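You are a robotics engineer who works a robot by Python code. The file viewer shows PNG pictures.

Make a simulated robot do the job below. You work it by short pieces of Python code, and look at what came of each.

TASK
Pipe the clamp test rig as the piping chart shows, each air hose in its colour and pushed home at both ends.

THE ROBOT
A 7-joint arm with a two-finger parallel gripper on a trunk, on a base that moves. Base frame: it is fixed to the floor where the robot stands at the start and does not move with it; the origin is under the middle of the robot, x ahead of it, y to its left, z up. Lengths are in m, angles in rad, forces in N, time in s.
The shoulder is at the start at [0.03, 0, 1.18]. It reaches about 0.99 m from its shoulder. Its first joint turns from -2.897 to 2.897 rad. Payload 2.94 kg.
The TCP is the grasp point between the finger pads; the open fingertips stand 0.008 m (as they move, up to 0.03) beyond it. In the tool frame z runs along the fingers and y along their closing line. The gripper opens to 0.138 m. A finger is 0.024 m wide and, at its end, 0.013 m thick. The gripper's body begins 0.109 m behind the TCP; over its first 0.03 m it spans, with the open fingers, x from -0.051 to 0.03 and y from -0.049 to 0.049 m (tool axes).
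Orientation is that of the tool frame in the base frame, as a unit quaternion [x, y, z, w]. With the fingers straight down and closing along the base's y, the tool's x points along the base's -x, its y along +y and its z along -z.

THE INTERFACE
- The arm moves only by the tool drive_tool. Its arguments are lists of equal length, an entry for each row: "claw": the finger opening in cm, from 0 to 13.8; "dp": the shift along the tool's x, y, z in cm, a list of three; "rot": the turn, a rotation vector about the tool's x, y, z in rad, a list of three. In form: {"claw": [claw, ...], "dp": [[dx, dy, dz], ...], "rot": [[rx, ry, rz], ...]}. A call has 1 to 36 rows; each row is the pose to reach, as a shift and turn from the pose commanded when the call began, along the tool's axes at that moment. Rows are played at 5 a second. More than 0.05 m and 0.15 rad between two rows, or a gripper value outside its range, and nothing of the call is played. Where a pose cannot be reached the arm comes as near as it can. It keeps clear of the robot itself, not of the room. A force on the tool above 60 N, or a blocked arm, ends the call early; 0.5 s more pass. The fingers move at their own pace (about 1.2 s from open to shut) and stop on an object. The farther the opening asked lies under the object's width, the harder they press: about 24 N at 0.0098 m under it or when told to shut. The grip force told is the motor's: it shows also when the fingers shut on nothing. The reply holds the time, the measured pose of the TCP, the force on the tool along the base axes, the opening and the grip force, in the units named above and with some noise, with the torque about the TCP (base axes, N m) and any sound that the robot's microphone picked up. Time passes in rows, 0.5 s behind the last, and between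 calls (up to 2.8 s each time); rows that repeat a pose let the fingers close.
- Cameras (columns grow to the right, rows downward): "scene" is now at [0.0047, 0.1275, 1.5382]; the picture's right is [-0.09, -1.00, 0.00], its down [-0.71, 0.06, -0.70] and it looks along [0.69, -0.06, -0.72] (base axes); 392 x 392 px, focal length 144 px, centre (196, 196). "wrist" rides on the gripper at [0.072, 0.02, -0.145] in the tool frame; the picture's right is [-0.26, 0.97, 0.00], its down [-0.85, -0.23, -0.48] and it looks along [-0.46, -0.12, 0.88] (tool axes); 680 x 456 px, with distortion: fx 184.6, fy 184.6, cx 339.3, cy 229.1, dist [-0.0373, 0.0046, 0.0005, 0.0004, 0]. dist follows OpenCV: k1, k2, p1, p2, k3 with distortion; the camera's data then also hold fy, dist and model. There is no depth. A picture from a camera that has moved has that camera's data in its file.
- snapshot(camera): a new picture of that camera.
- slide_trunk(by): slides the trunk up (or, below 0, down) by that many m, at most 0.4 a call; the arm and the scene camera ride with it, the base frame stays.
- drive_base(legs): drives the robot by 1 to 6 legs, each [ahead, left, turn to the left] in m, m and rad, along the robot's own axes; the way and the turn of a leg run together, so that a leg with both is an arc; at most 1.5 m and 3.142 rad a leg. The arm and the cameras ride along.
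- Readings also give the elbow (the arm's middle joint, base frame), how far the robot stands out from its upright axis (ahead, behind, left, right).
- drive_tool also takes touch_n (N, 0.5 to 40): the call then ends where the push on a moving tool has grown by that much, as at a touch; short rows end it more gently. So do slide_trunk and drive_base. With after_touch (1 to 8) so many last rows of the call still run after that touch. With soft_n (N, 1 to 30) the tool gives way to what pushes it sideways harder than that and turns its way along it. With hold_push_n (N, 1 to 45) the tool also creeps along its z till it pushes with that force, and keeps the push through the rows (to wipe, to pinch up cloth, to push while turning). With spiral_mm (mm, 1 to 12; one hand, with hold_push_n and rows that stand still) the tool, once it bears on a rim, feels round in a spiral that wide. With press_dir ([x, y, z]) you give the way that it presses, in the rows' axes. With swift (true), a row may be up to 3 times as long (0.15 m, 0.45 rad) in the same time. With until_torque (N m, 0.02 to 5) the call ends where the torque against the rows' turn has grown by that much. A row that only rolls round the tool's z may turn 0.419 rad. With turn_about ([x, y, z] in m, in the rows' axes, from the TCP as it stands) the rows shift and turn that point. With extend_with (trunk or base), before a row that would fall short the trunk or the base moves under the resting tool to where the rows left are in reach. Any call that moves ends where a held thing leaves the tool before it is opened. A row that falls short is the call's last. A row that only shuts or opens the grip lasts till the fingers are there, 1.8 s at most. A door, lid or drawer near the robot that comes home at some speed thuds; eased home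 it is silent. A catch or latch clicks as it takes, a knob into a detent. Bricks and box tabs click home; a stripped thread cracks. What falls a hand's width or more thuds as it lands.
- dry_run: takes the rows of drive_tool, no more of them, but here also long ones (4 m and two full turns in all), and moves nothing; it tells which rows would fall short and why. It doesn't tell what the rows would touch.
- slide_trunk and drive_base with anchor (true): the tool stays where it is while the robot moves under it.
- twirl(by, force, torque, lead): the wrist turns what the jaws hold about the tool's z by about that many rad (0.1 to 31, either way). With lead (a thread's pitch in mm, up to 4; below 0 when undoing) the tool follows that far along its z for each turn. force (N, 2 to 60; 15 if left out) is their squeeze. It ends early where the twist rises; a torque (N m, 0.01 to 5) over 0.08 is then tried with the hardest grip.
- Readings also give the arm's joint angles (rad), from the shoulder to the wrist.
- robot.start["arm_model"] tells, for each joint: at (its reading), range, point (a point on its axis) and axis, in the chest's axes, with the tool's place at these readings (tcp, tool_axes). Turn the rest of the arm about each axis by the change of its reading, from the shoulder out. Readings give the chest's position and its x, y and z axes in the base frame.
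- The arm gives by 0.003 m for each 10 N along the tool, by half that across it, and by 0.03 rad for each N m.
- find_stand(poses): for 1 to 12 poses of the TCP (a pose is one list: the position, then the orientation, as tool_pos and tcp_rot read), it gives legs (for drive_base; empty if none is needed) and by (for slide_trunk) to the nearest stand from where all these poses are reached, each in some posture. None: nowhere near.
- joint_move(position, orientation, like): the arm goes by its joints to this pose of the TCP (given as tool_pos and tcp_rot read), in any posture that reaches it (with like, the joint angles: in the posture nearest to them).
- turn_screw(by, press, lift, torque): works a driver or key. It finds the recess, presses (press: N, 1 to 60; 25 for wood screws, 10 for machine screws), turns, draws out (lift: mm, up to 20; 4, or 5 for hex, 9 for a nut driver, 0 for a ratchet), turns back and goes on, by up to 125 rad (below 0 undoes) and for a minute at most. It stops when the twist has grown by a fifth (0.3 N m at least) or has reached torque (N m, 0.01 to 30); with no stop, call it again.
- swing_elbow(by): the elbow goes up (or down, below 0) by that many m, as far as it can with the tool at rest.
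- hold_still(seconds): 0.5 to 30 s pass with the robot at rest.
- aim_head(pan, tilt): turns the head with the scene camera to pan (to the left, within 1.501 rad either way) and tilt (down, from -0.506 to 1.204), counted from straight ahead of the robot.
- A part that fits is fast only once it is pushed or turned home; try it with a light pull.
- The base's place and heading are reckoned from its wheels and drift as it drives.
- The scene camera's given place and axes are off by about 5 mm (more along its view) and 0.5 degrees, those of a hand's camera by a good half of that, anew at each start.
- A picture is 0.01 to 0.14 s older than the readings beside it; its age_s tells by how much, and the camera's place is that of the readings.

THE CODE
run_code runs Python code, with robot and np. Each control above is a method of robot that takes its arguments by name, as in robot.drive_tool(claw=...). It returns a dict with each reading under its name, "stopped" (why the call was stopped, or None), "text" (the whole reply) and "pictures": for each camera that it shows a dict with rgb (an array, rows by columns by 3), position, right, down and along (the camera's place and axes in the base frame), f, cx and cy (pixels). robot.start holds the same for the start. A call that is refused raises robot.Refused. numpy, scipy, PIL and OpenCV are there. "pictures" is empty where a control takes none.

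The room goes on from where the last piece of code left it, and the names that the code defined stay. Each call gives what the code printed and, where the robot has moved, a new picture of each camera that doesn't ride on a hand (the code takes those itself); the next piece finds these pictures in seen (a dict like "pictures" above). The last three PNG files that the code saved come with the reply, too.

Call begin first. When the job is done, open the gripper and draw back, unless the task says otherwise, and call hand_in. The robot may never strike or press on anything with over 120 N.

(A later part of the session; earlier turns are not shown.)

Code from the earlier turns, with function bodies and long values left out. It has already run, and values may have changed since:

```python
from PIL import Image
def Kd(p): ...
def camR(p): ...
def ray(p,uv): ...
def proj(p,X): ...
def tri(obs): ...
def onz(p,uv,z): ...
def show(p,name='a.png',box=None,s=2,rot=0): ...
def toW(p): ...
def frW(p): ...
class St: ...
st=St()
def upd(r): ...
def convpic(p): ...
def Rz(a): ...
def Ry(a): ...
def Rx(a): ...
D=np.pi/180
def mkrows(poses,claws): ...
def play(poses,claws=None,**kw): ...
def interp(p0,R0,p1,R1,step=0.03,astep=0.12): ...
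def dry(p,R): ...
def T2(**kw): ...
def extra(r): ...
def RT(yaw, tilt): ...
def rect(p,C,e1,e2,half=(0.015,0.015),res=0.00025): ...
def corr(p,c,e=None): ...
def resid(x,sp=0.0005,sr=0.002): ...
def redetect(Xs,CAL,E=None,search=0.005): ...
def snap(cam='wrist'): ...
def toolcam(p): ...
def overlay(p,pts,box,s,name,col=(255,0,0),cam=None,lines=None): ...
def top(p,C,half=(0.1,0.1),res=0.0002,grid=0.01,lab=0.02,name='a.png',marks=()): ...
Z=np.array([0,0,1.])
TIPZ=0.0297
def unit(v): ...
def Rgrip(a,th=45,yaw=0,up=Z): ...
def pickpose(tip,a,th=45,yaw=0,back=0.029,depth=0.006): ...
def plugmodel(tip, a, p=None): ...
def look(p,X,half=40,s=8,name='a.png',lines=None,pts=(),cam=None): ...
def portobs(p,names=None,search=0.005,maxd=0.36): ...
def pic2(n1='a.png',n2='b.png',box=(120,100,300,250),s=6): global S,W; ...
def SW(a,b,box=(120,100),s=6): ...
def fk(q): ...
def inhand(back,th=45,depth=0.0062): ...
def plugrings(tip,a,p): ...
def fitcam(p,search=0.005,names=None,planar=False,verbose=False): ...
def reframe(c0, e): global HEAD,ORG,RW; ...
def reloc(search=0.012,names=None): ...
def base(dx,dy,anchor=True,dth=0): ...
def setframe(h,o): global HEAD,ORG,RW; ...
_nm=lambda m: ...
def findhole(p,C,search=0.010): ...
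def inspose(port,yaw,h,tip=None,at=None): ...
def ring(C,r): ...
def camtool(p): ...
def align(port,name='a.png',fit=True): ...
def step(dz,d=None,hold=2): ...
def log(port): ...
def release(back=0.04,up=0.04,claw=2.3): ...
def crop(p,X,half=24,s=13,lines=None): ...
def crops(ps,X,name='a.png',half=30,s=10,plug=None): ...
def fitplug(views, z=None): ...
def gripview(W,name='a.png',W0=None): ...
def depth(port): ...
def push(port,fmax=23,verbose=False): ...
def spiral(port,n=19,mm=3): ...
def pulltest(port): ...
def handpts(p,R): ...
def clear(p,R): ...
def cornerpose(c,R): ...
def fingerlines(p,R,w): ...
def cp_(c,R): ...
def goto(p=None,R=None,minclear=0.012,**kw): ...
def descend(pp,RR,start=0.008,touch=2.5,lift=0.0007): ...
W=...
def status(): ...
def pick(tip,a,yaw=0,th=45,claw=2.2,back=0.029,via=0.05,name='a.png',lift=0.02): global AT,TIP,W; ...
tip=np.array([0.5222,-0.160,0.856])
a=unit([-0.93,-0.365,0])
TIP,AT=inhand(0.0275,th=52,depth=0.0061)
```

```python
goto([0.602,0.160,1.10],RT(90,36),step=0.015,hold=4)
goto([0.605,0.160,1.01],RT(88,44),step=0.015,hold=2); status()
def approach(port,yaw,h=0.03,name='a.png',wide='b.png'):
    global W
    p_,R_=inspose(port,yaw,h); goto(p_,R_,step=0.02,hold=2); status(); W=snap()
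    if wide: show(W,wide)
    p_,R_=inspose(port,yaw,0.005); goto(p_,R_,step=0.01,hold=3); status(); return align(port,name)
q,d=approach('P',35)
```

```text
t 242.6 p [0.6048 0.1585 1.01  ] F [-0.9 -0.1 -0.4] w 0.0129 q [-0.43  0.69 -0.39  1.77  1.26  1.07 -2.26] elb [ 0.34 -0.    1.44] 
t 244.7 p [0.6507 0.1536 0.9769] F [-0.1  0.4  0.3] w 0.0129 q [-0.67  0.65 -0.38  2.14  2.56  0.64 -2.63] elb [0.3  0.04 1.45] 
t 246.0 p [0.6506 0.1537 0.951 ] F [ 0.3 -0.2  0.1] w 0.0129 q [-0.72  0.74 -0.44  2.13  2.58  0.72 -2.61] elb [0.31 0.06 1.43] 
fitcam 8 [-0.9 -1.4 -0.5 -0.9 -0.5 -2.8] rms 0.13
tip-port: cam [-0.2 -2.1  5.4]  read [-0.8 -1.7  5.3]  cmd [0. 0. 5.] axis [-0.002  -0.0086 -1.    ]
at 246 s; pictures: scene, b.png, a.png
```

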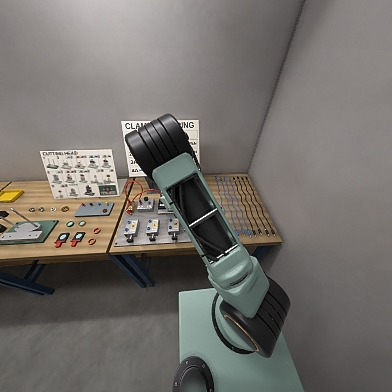

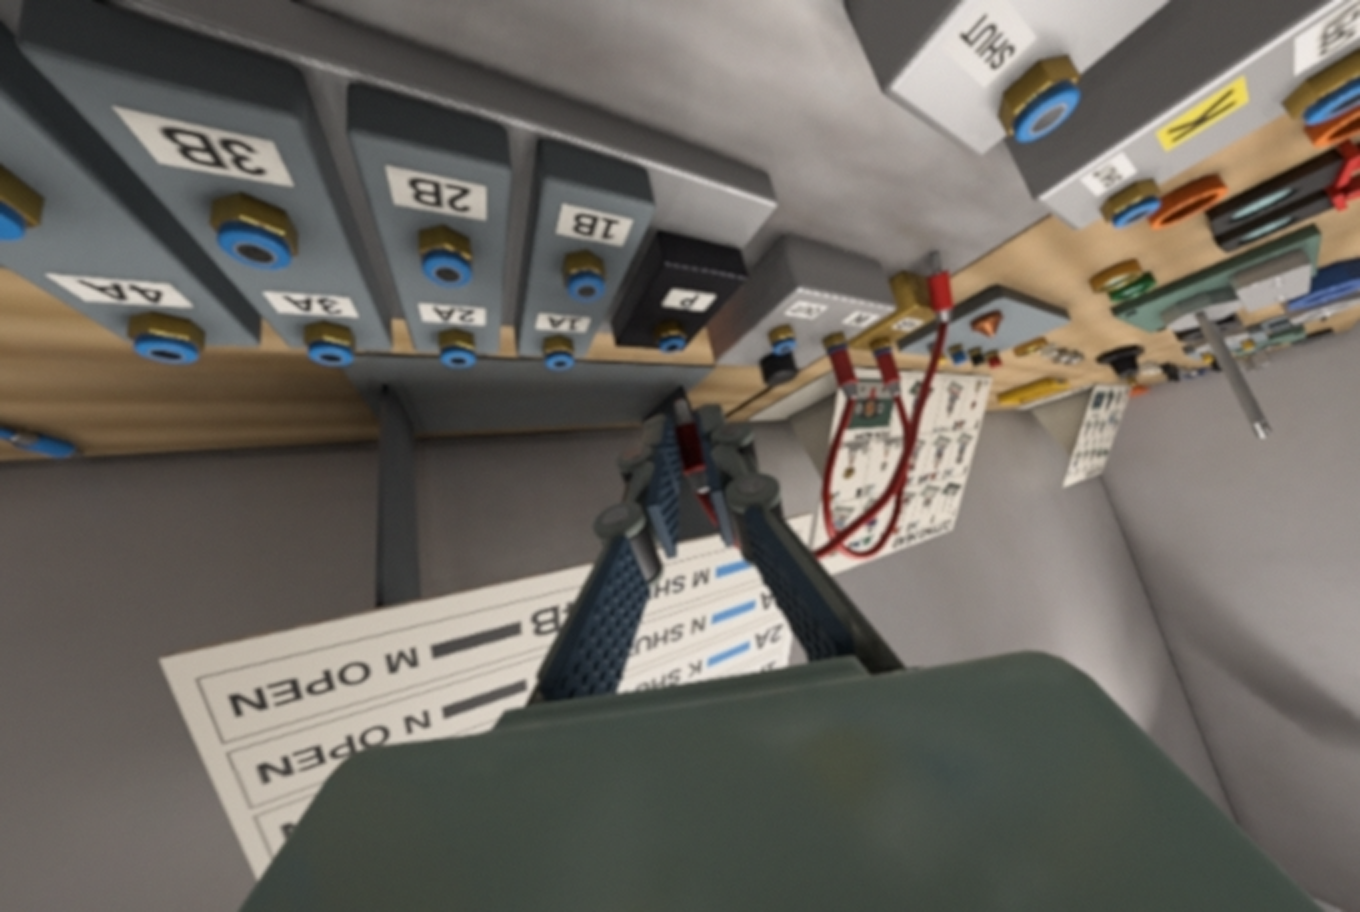

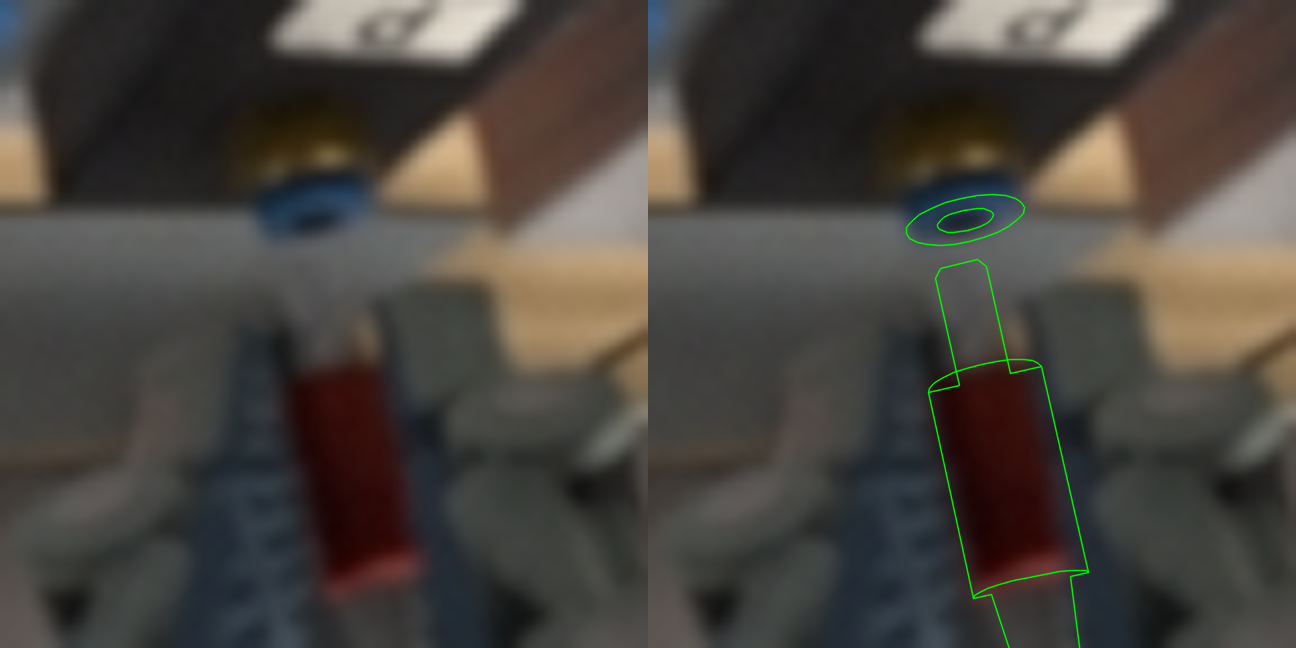

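```python
def insert(port,d=None,name='a.png'):
    if d is not None: goto(st.cp-np.array([d[0],d[1],0]),hold=1)
    res=push(port)
    if res=='rim':
        step(0.005); r=spiral(port)
        if 'snap' in r['text']: res='ok' if pulltest(port) else 'loose'
        else: res='spiral-nosnap'
    align(port,name); print('RESULT',port,res); return res=='ok'
ok=insert('P',d)
```

```text
4:-1 2:-0 1:-0 -1:-0 -2:1 -4:2 -5:3 -7:4 -8:7 -10:5 -11:6 -13:9 -14:10 -16:12 -17:12 -19:15 -20:16 -22:12['heard: snap']
 cmd [  0.2   2.1 -22. ] read [  1.8   1.  -15.3] F [-0.4 -0.5 12.2] T [ 0.14 -0.26 -0.03] w 0.0129 ['heard: snap']
 cmd [  0.2   2.1 -23. ] read [  1.8   0.9 -15.4] F [-0.   0.1 13.5] T [ 0.21 -0.29  0.03] w 0.0129 []
 cmd [  0.2   2.1 -10.9] read [  1.2   0.6 -15.4] F [ 3.4  1.7 -5.3] T [-0.02 -0.02 -0.01] w 0.0129 []
 cmd [  0.2   2.1 -12.9] read [  1.2   0.6 -15.4] F [ 2.8  1.5 -3.3] T [-0.02  0.    0.02] w 0.0129 []
HELD
fitcam 5 [-0.7 -0.5 -0.3 -0.7 -0.6 -3.4] rms 0.17
tip-port: cam [  0.4   0.1 -14.8]  read [  1.2   0.6 -15.4]  cmd [  0.2   2.1 -12.9] axis [-0.0036 -0.0096 -0.9999]
RESULT P ok
at 267 s; pictures: scene, a.png
```

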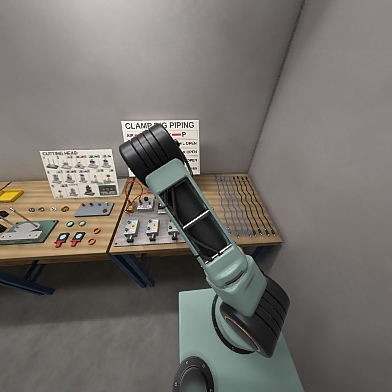

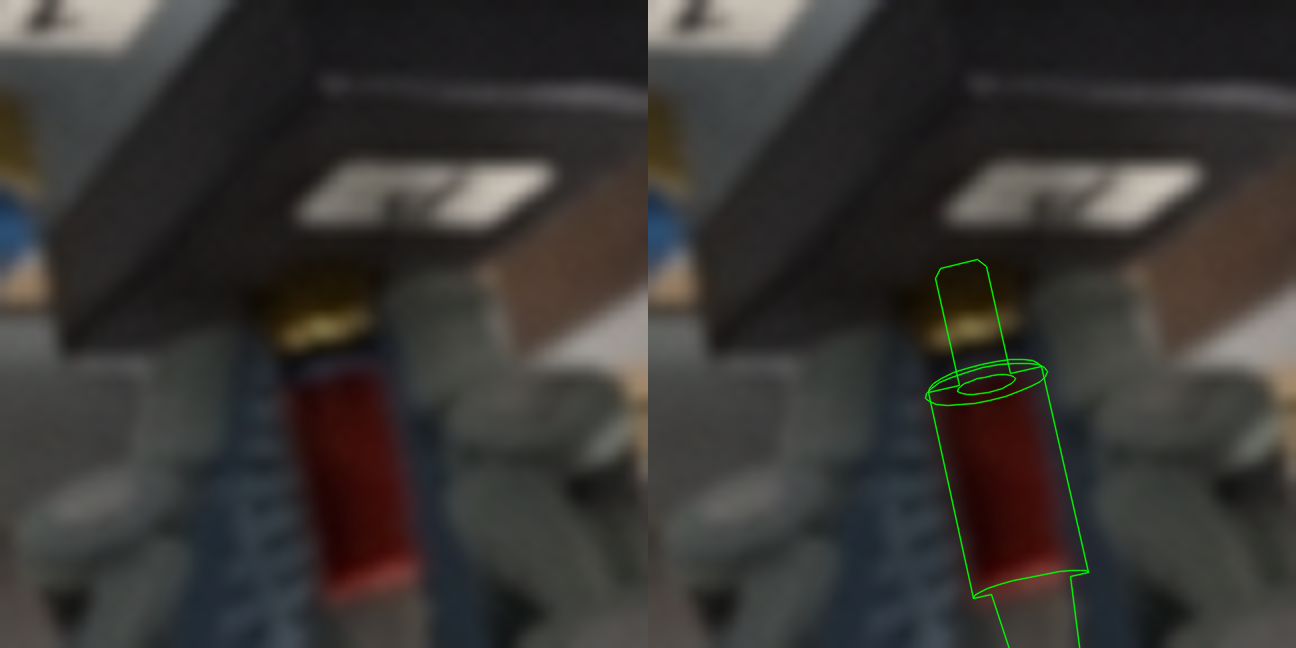

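```python
step(-0.0015); release(0.07,0.06)
goto([0.54,0.20,1.04],RT(40,20))
goto([0.55,0.30,1.0],RT(55,20),hold=3); status(); A=fitcam(snap(),verbose=True)[0]; show(A,'b.png')
goto([0.555,0.335,1.0],RT(-20,15),hold=3); status(); B2=fitcam(snap(),verbose=True)[0]
crops([A,B2],[0.61,0.345,0.88])
```

```text
t 271.2 p [0.5939 0.1162 0.9959] F [-0.  -1.3  0.6] w 0.0228 q [-0.81  0.55 -0.58  2.37  2.51  0.76 -2.62] elb [0.26 0.04 1.48] 
t 274.6 p [0.5495 0.2982 0.9977] F [ 0.5 -0.7  1. ] w 0.0228 q [-1.02  0.63 -0.46  1.71  0.66  0.6  -0.78] elb [0.24 0.09 1.45] 
fitcam 7 [ 1.4 -0.8  0.8 -2.3 -1.1 -1.2] rms 0.09
t 277.5 p [0.5539 0.333  0.9997] F [ 0.2 -0.4 -0.7] w 0.0228 q [-1.4   1.03 -0.99  1.31  0.65  1.05  0.81] elb [0.18 0.21 1.35] 
fitcam 6 [ 0.9  0.7  0.3 -0.7 -0.3  0.4] rms 0.2
at 278 s; pictures: scene, b.png, a.png
```

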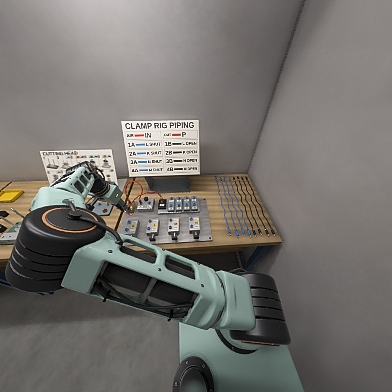

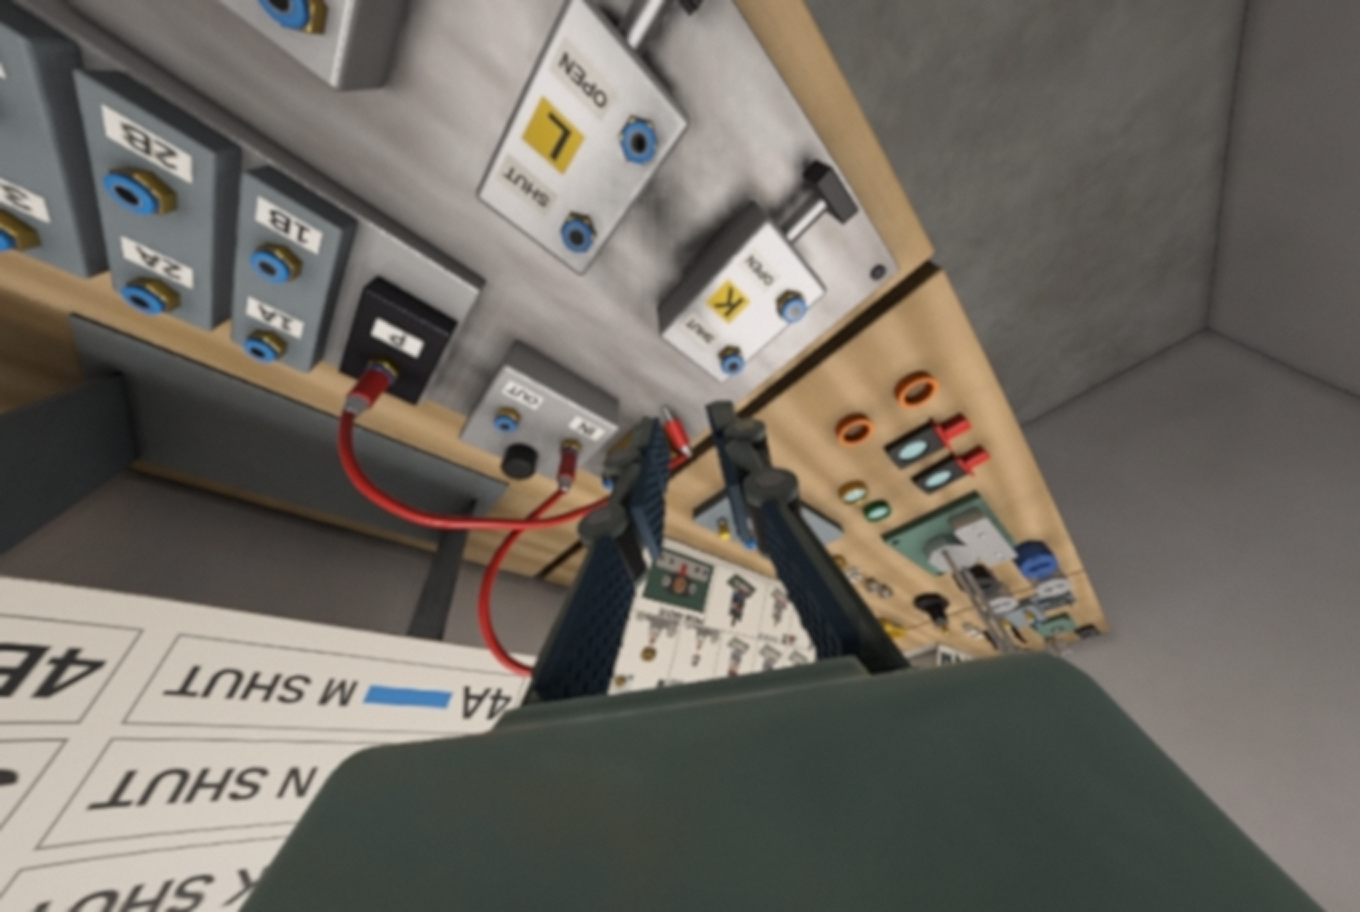

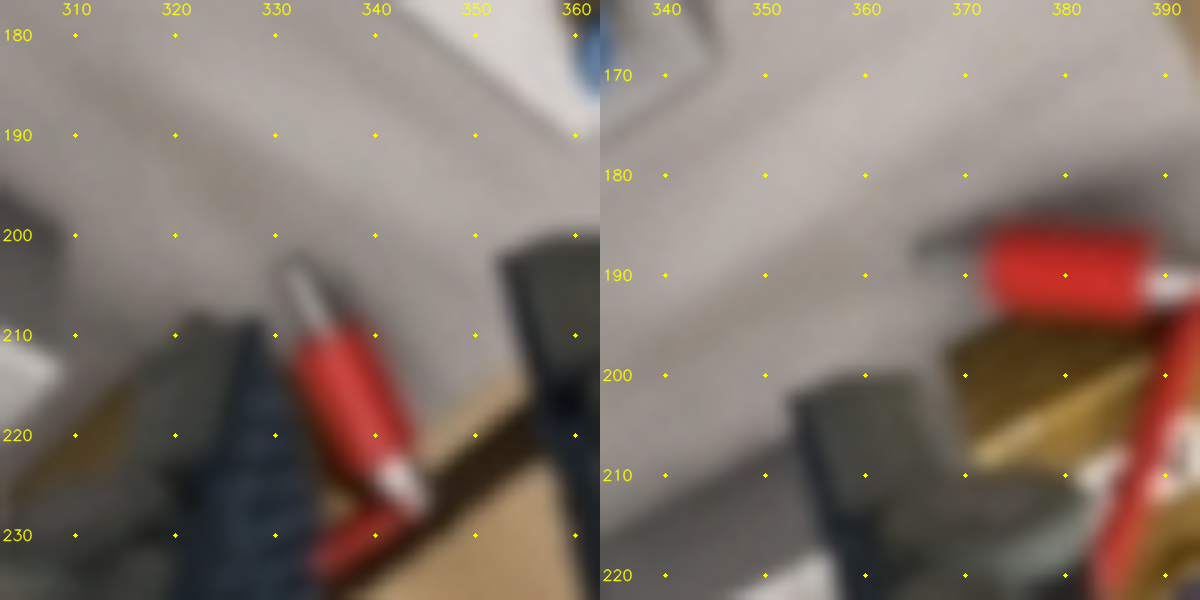

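```python
tip,a=fitplug([(A,(331.7,202.8),(344.3,227.2)),(B2,(364.8,188.3),(393.5,191))])
crops([A,B2],tip-a*0.024,plug=(tip,a)); show(B2,'b.png')
```

```text
tri [0.6134 0.3468 0.8645] [0.6252 0.382  0.8919] 0.0462 0.0003 0.0005
tip [0.6132 0.3463 0.8641] a [-0.2564 -0.7635 -0.5927] pitch 36.3 yaw -108.6
at 278 s; pictures: a.png, b.png
```

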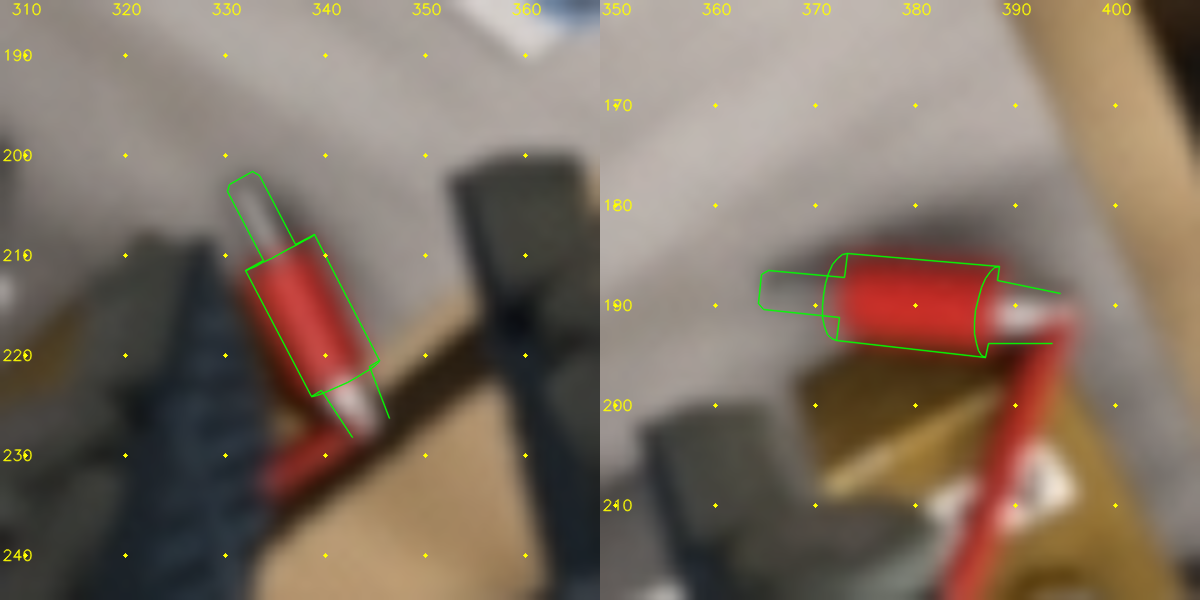

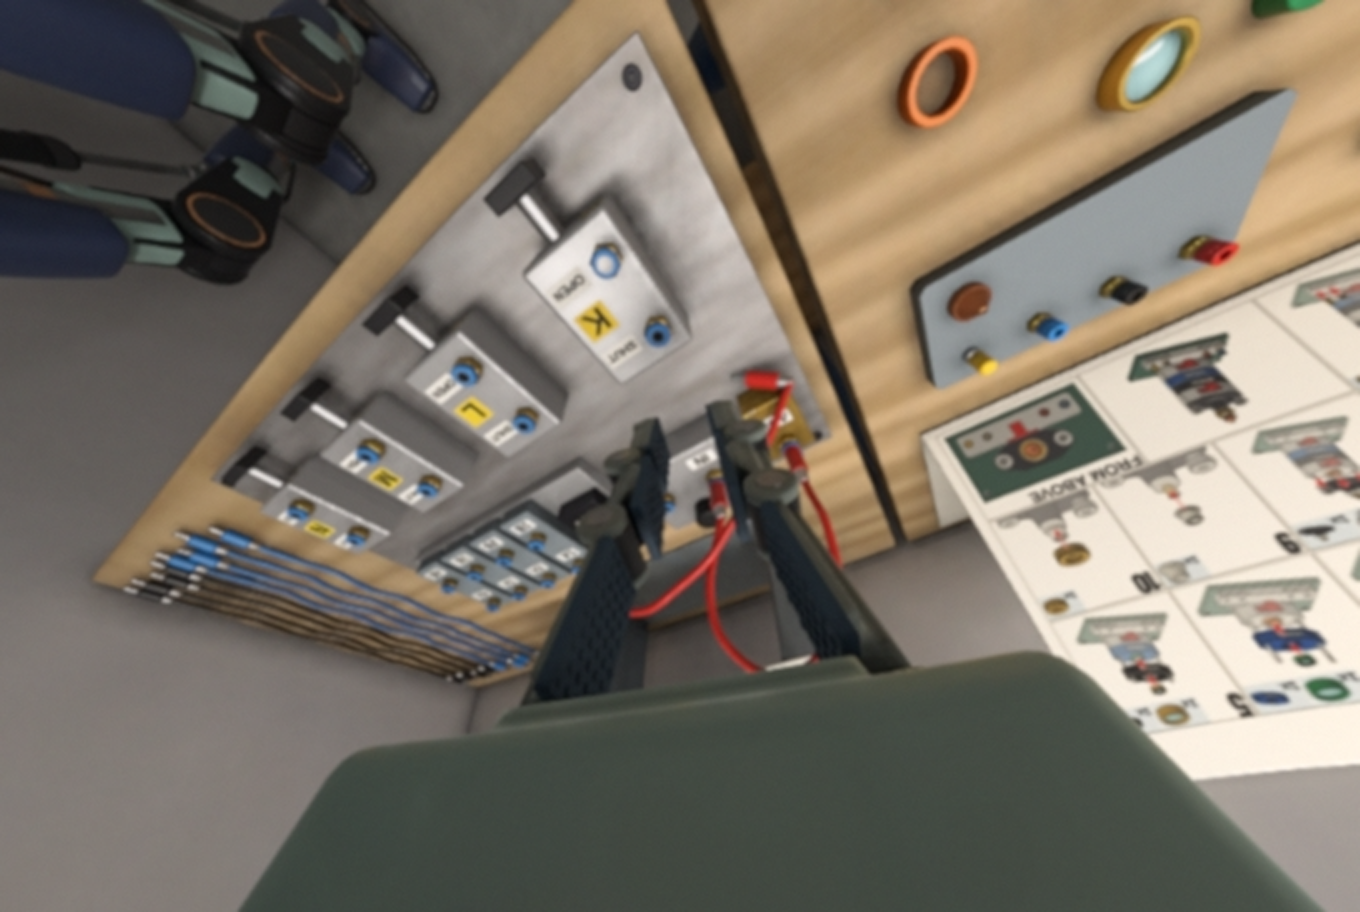

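```python
def lineplane(pA,uvA,pB,uv1,uv2):
    o,v=ray(pA,uvA); o2,v1=ray(pB,uv1); _,v2=ray(pB,uv2); n=np.cross(v1,v2)
    return o+v*((o2-o)@n)/(v@n)
H=[lineplane(A,u,B2,(394,193),(383.5,222)) for u in[(343,228.5),(338.5,231),(334,233.7),(303,252.5)]]
for h in H: print(h,proj(B2,h))
print(unit(H[2]-H[0]),unit(H[3]-H[0]))
# AIR block & plate geometry
print(onz(B2,(738/2,394/2),0.86),onz(B2,(637/2,34/2),0.86),onz(B2,(830/2,437/2),0.86))
```

```text
[0.6272 0.38   0.8952] [[393.5699 194.1923]]
[0.6307 0.3722 0.9023] [[390.9309 201.4991]]
[0.6338 0.3645 0.91  ] [[388.2825 208.8182]]
[0.6516 0.3199 0.9543] [[372.3911 252.4452]]
[ 0.2964 -0.6911  0.6592] [ 0.2779 -0.6845  0.674 ]
[0.6344 0.3437 0.86  ] [0.4305 0.4014 0.86  ] [0.729  0.3909 0.86  ]
at 278 s; pictures: none, as the robot has not moved
```

```python
hd=unit([0.285,-0.688,0.667]); G=np.array([0.6338,0.3645,0.910])
zt=unit([np.sin(20*D)*0.926,np.sin(20*D)*0.376,-np.cos(20*D)]); yt=unit(np.cross(zt,hd)); 
if np.cross(yt,zt)[1]<0: yt=-yt
RR=np.array([np.cross(yt,zt),yt,zt]).T; pp=G-zt*(TIPZ-0.008); print(RR,pp,clear(pp,RR),dry(pp,RR))
goto([0.56,0.35,1.02],RR,claw=1.9)
goto(pp-zt*0.035,RR,step=0.015,hold=3); status(); W=fitcam(snap(),verbose=True)[0]
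look(W,G,half=45,s=9,lines=[np.array([G-hd*0.02,G+hd*0.04])]+fingerlines(pp,RR,0.019)); show(W,'b.png')
```

```text
[[-0.619   0.7187  0.3167]
 [ 0.7787  0.614   0.1286]
 [-0.102   0.3263 -0.9398]] [0.6269 0.3617 0.9304] {'chart': np.float64(0.128), 'wall': np.float64(0.737), 'reach': np.float64(0.613)} every row is in reach
t 281.0 p [0.616  0.3554 0.9629] F [0.3 0.6 0. ] w 0.0188 q [-1.3   1.1  -0.97  1.32  0.97  0.84  1.11] elb [0.22 0.21 1.33] 
fitcam 5 [ 1.5 -1.2 -0.3  0.8 -1.3 -0.2] rms 0.2
at 281 s; pictures: scene, a.png, b.png
```

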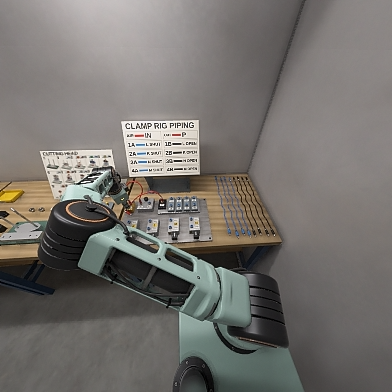

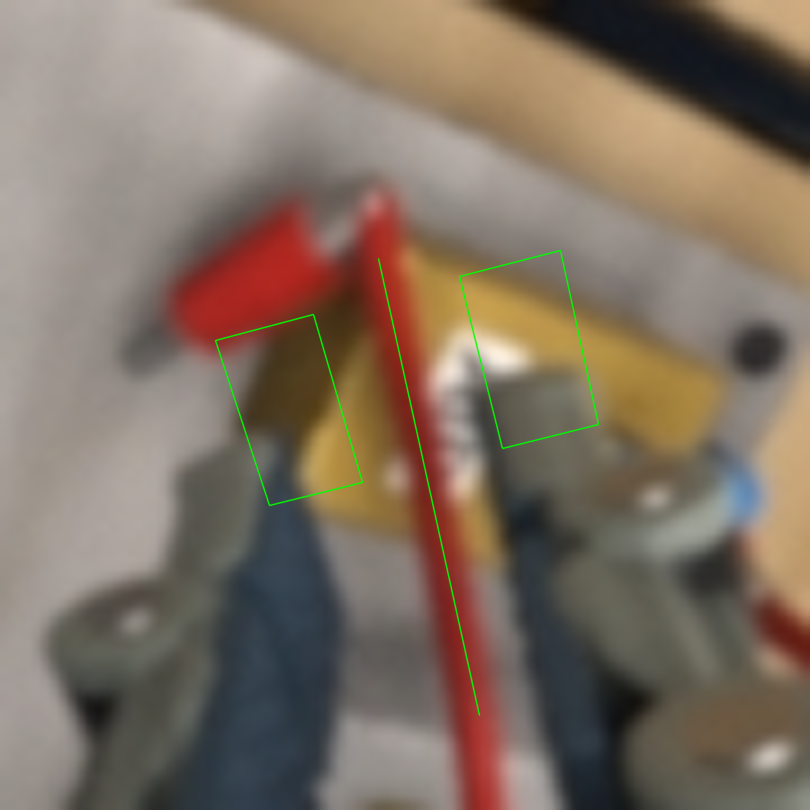

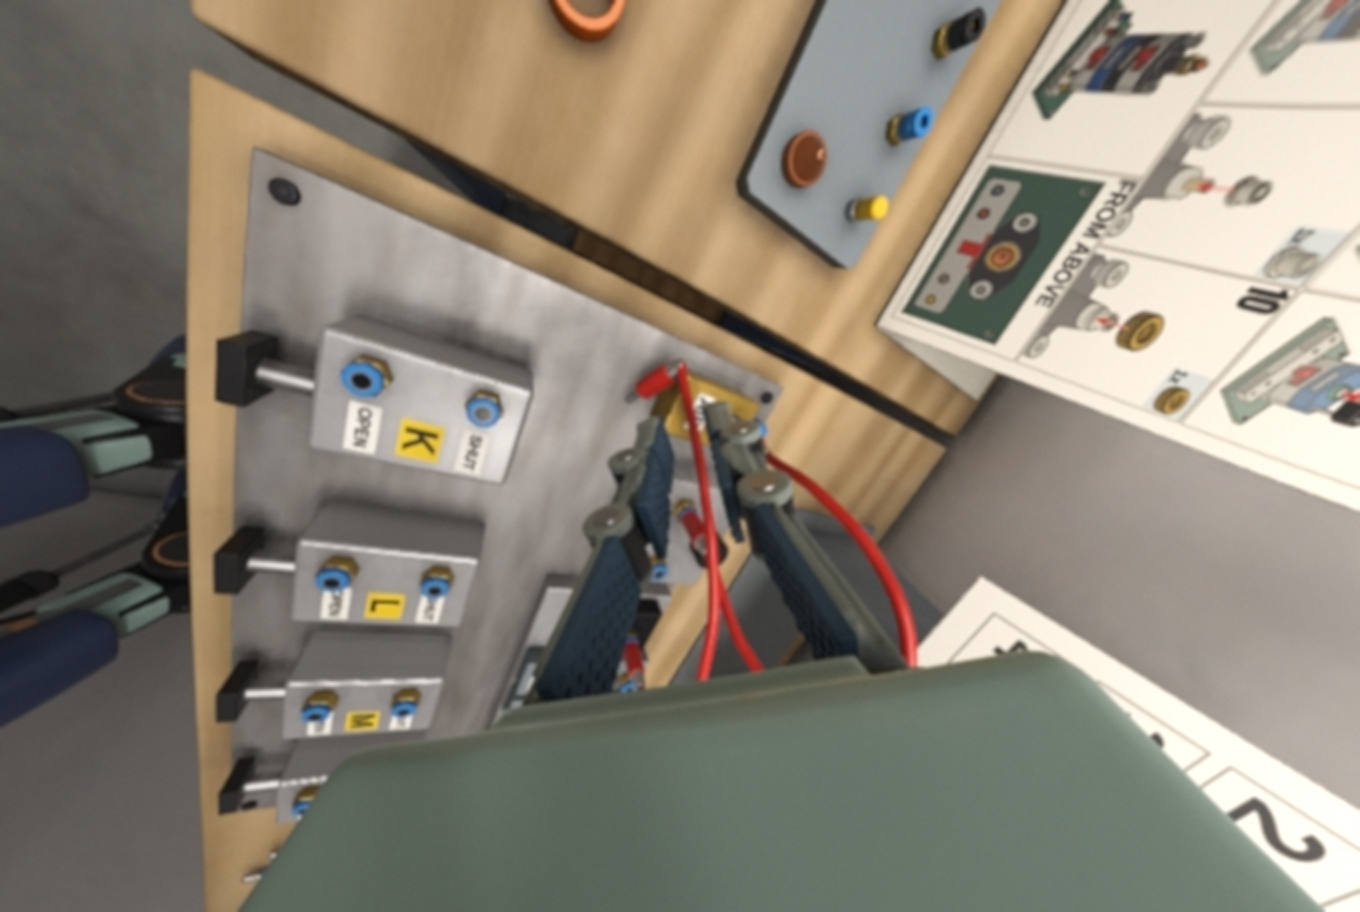

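```python
r=goto(pp,RR,step=0.006,touch_n=4); status()
goto(claw=0,hold=3); status(); p0=st.cp.copy()
goto(p0+np.array([-0.005,0,0.035]),step=0.008); goto(p0+np.array([-0.048,-0.012,0.03]),step=0.008,hold=5); status()
W=fitcam(snap(),verbose=True)[0]; show(W,'b.png')
F=np.array([0.626,0.381,0.893])+st.cp-p0
look(W,F,half=45,s=9,lines=[np.array([F,F-Z*0.0475])]);
```

```text
t 282.9 p [0.6269 0.3598 0.9288] F [ 0.2 -0.7 -0.4] w 0.0188 q [-1.25  1.16 -0.93  1.26  0.98  0.81  1.12] elb [0.23 0.21 1.3 ] 
t 284.6 p [0.6278 0.3611 0.9283] F [-3.4 -0.1  4. ] w 0.004 q [-1.25  1.16 -0.93  1.27  0.98  0.81  1.12] elb [0.23 0.21 1.3 ] 
t 288.6 p [0.5786 0.3487 0.9608] F [ 0.7 -0.3 -1.2] w 0.006 q [-1.39  1.03 -0.96  1.48  0.97  0.77  1.09] elb [0.19 0.21 1.35] 
fitcam 5 [-0.  -0.7  0.1 -1.6 -0.   0.2] rms 0.13
at 289 s; pictures: scene, b.png, a.png
```

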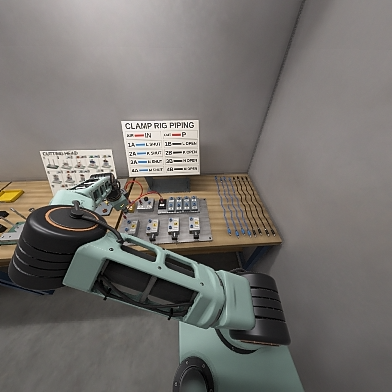

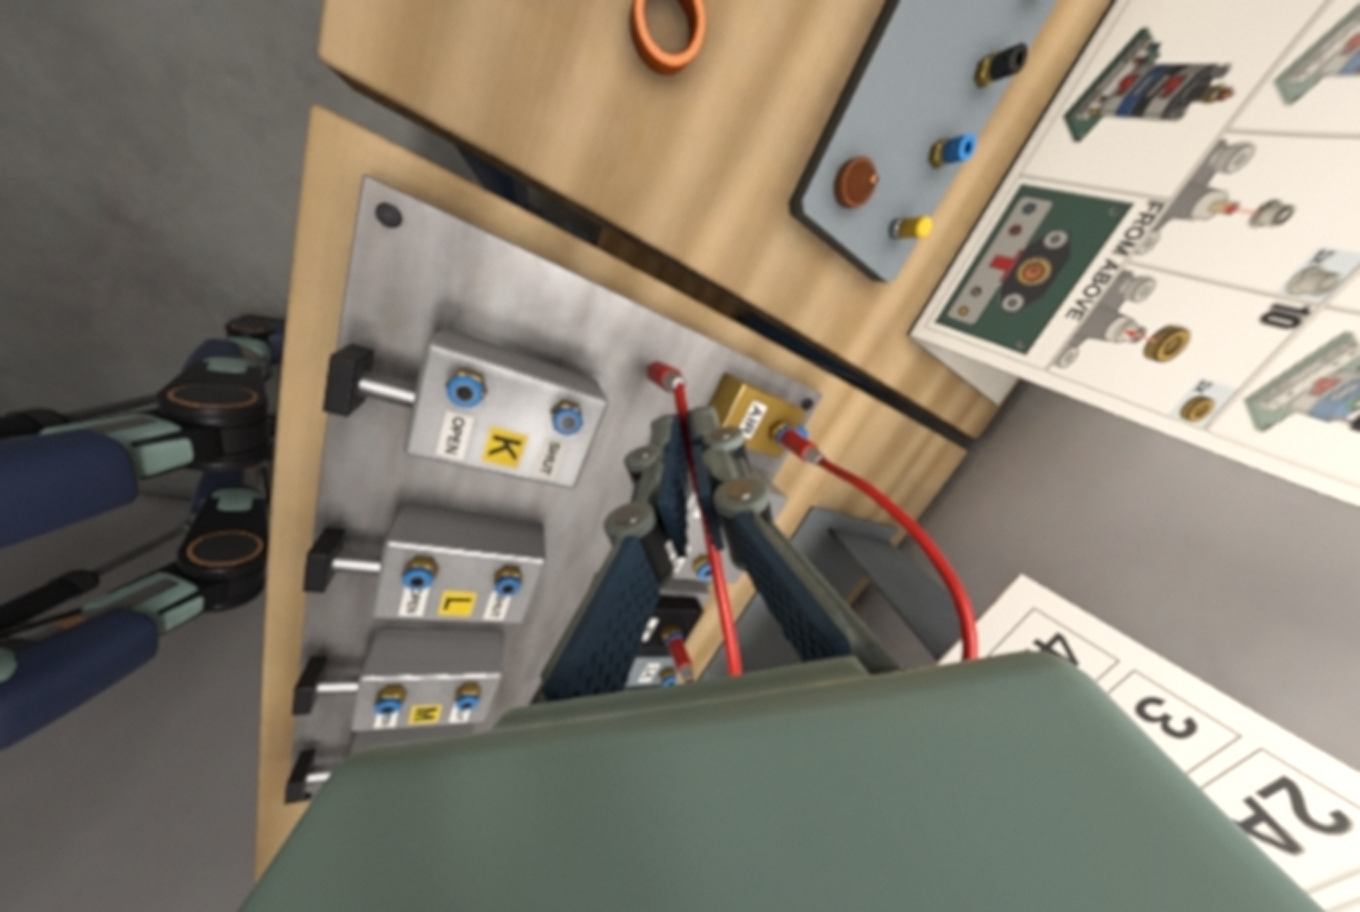

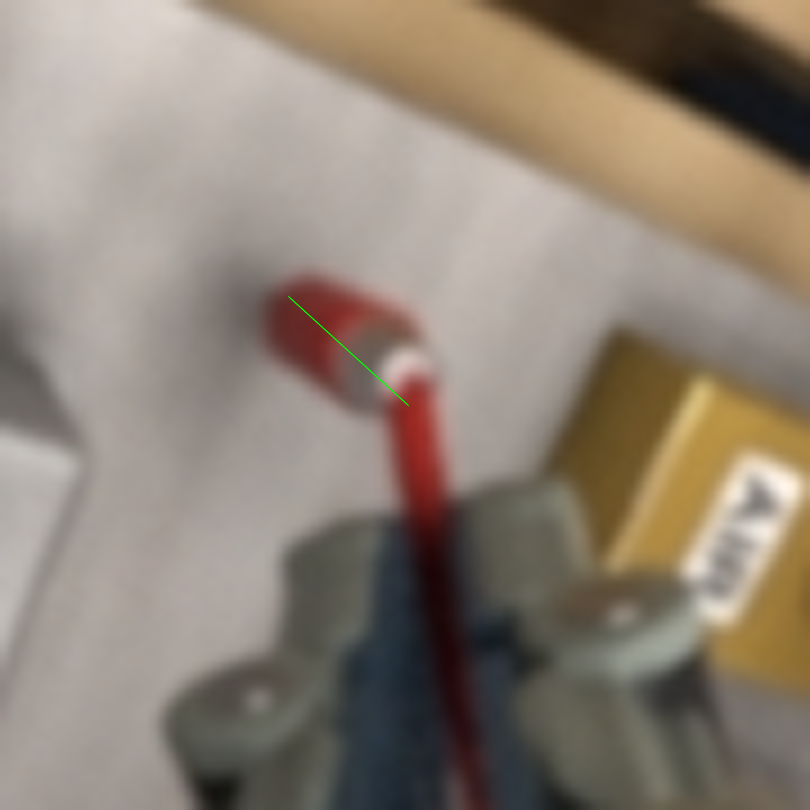

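```python
p1=st.cp-Z*0.0135+np.array([0.002,0,0])
goto(p1,step=0.005,hold=1); status()
poses=[(p1+np.array([0.0475*np.sin(t),-0.008*np.sin(t),-0.0475*(1-np.cos(t))]),st.cR.copy()) for t in np.linspace(0.15,0.95,8)]
play(poses+[poses[-1]]*2); status(); W=snap(); i1=look(W,st.cp+st.cR@np.array([0.02,0,0.04]),half=45,s=7,name=None)
goto(claw=1.8,hold=3); W=snap(); i2=look(W,st.cp+st.cR@np.array([0.02,0,0.04]),half=45,s=7,name=None)
Image.fromarray(np.hstack([i1,i2])).save('a.png')
```

```text
t 292.7 p [0.5802 0.3494 0.9462] F [ 1.6 -0.7  0.6] w 0.0057 q [-1.37  1.05 -0.94  1.47  0.98  0.75  1.08] elb [0.19 0.21 1.35] 
t 294.7 p [0.6182 0.3403 0.9263] F [ 0.1 -0.1 -1.9] w 0.0053 q [-1.27  1.13 -0.92  1.37  1.01  0.77  1.04] elb [0.22 0.21 1.32]
at 296 s; pictures: scene, a.png
```

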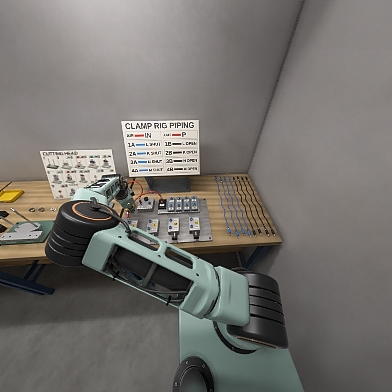

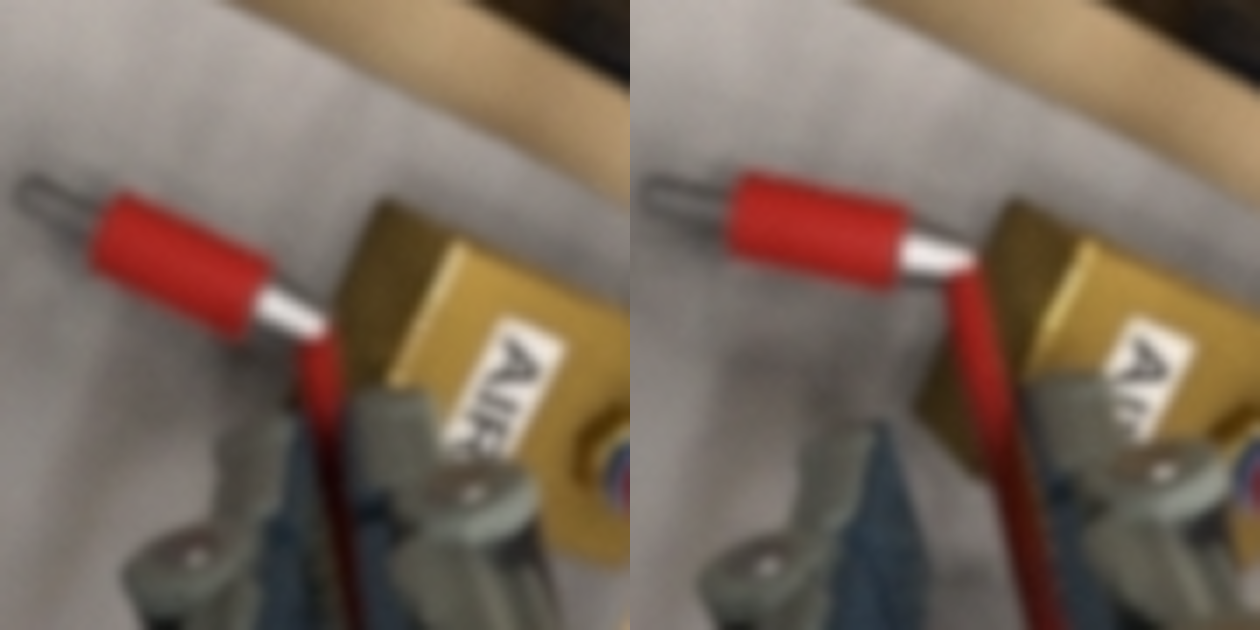

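```python
goto(claw=2.3,hold=1)
goto(st.cp-st.cR[:,2]*0.07,step=0.008,hold=3); status(); B2=fitcam(snap(),verbose=True)[0]
goto([0.565,0.33,1.0],RT(50,15),hold=3); status(); A=fitcam(snap(),verbose=True)[0]
crops([A,B2],[0.598,0.372,0.876])
```

```text
t 299.3 p [0.5968 0.3332 0.9912] F [ 0.5 -0.7  0.2] w 0.0228 q [-1.35  0.99 -0.99  1.45  0.93  0.83  1.07] elb [0.19 0.2  1.36] 
fitcam 6 [ 1.5  0.3  0.8 -1.8 -1.3 -0.9] rms 0.15
t 303.0 p [0.565  0.3292 0.999 ] F [ 0.5 -0.3  0.1] w 0.0228 q [-1.12  0.78 -0.61  1.49  0.65  0.8  -0.57] elb [0.23 0.14 1.42] 
fitcam 8 [ 0.2  0.1  1.  -1.3 -1.3 -1.5] rms 0.15
at 303 s; pictures: scene, a.png
```

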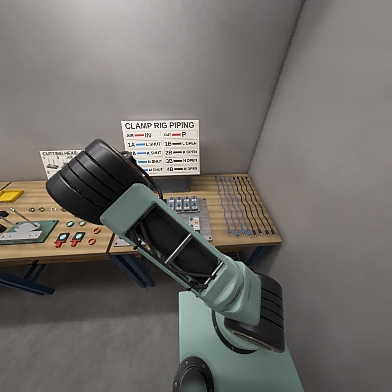

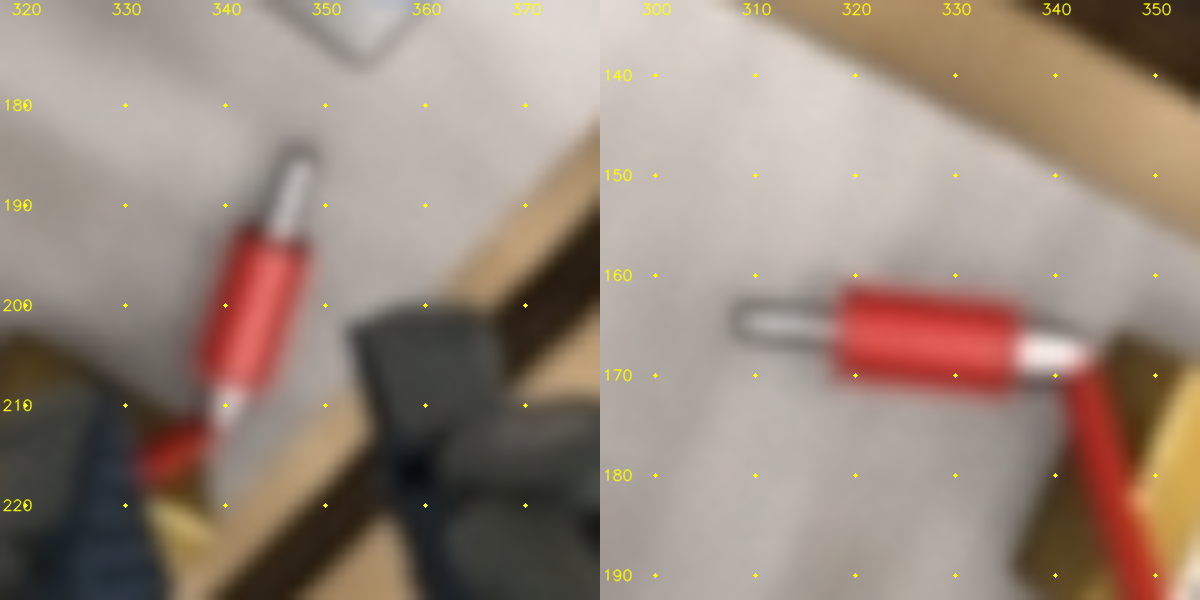

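```python
tip,a=fitplug([(A,(347.7,184.2),(338.8,213.5)),(B2,(308,164.4),(343,168.2))])
crops([A,B2],tip-a*0.024,plug=(tip,a))
for th in (45,55):
    pp,RR=pickpose(tip,a,th=th,depth=0.006); print(pp,RR[:,2],clear(pp,RR),dry(pp,RR),'low corner',pp+RR@np.array([-0.012,0,TIPZ]))
```

```text
tri [0.5816 0.3613 0.8621] [0.6253 0.3749 0.8772] 0.0482 0.0 0.0008
tip [0.5819 0.3614 0.8622] a [-0.9072 -0.2809 -0.3132] pitch 18.3 yaw -162.8
[0.6125 0.3709 0.8975] [-0.43   -0.1331 -0.893 ] {'chart': np.float64(0.036), 'wall': np.float64(0.809), 'reach': np.float64(0.809)} would fall short: row 1 (row 1: the arm is stretched; short by 0.048 m and 0.367 rad; no clear posture reaches the last pose from here; it does with the base 0.141 m ahead and 0.141 to the left; with extend_with the robot looks for a place from which the rows are in reach) low corner [0.61   0.3701 0.8656]
[0.6072 0.3693 0.8975] [-0.2753 -0.0852 -0.9576] {'chart': np.float64(0.071), 'wall': np.float64(0.8), 'reach': np.float64(0.763)} would fall short: row 1 (row 1: the arm is stretched; short by 0.029 m and 0.192 rad; no clear posture reaches the last pose from here; it does with the base 0.071 m ahead and 0.071 to the left; it does with the tool turned by [0.506, 0.035, -0.105] rad about the base axes; with extend_with the robot looks for a place from which the rows are in reach) low corner [0.61   0.3701 0.8656]
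at 303 s; pictures: scene, a.png
```

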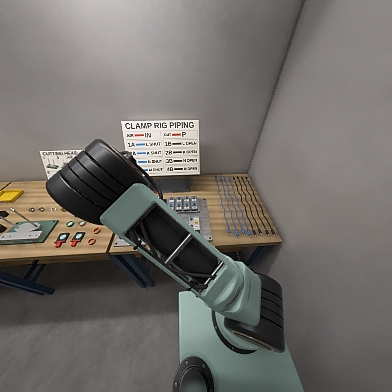

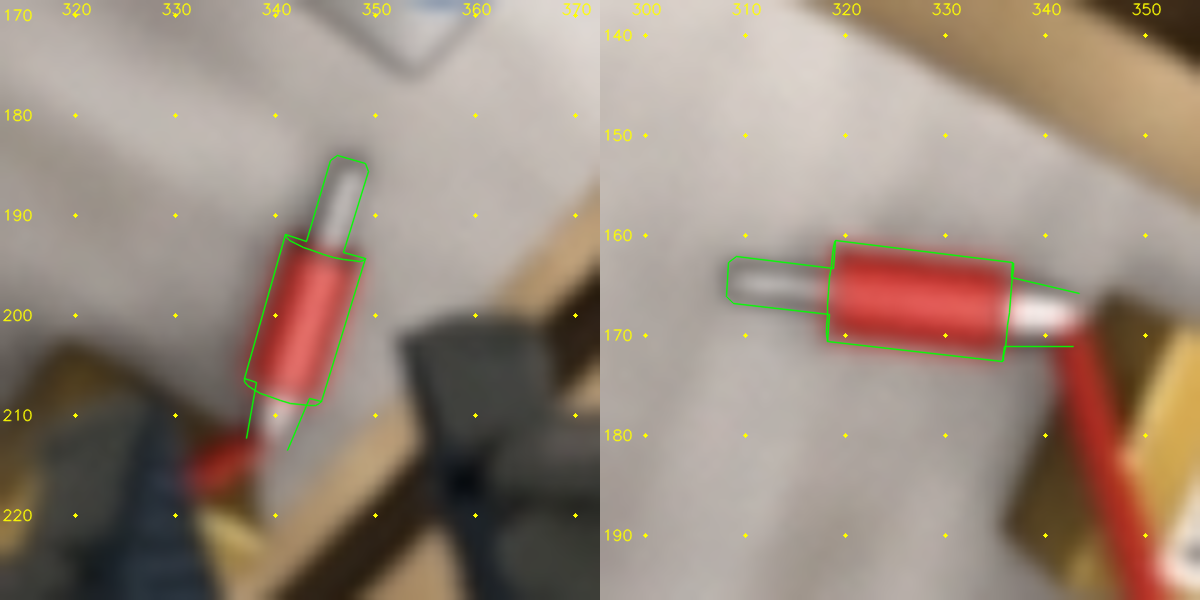

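```python
base(0.0,0.27); reloc(0.008)
def pick3d(tip,a,th=45,depth=0.007,back=0.029,claw=2.3,pre=0.08,name='a.png',up=Z):
    global TIP,AT,W
    R=Rgrip(a,th,0,up); G=np.array(tip)-unit(a)*back; u=R[:,0]*np.cos(th*D)-R[:,2]*np.sin(th*D)
    pp=G-u*depth-R@np.array([-0.012,0,TIPZ]); print(pp,clear(pp,R))
    goto(pp-R[:,2]*pre,R,claw=claw)
    goto(pp-R[:,2]*0.025,R,step=0.02,hold=3); status(); W=fitcam(snap(),verbose=True)[0]
    tp,tR=camtool(W); e=tp-st.cp; print('cam-derived tool minus cmd',(e*1000).round(1))
    crops([W],tip-a*0.024,plug=(tip,a),half=40,s=8,name=name)
    TIP,AT=inhand(back,th=th,depth=depth)
    return pp-np.clip(e,-0.002,0.002)*0.7,R
def grab(pp,R,lift=0.02,name='a.png'):
    global W
    r=goto(pp,R,step=0.005,touch_n=4,hold=1); status(); W0=snap()
    if r['stopped']: gripview(W0,name); return False
    goto(claw=0,hold=3); goto(st.cp+Z*lift,step=0.008,hold=1); status(); W=snap(); gripview(W,name,W0=W0)
    return 0.0115<st.w<0.014
pp,RR=pick3d(tip,a,th=55); show(W,'b.png')
```

```text
[] chest [0.0686 0.1694 1.184 ]
t 308.8 p [0.5642 0.3274 0.9993] F [ 0.2 -0.4 -0.2] w 0.0228 q [-0.72  0.47 -0.57  2.    0.71  0.64 -1.2 ] elb [0.25 0.28 1.49] 
fitcam 8 [ 1.5  2.5  0.5 -0.8 -0.8 -3.2] rms 0.15
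[0.6075 0.3694 0.8965] {'chart': np.float64(0.071), 'wall': np.float64(0.8), 'reach': np.float64(0.623)}
t 312.1 p [0.6142 0.37   0.9199] F [ 1.  -0.7  0.6] w 0.0228 q [-0.72  1.1  -0.69  1.18  0.61  1.36 -0.28] elb [0.37 0.37 1.32] 
fitcam 9 [ 0.6  0.6 -0.2  0.6 -1.   2.9] rms 0.13
cam-derived tool minus cmd [-0.1 -0.7 -0.5]
at 312 s; pictures: scene, a.png, b.png
```

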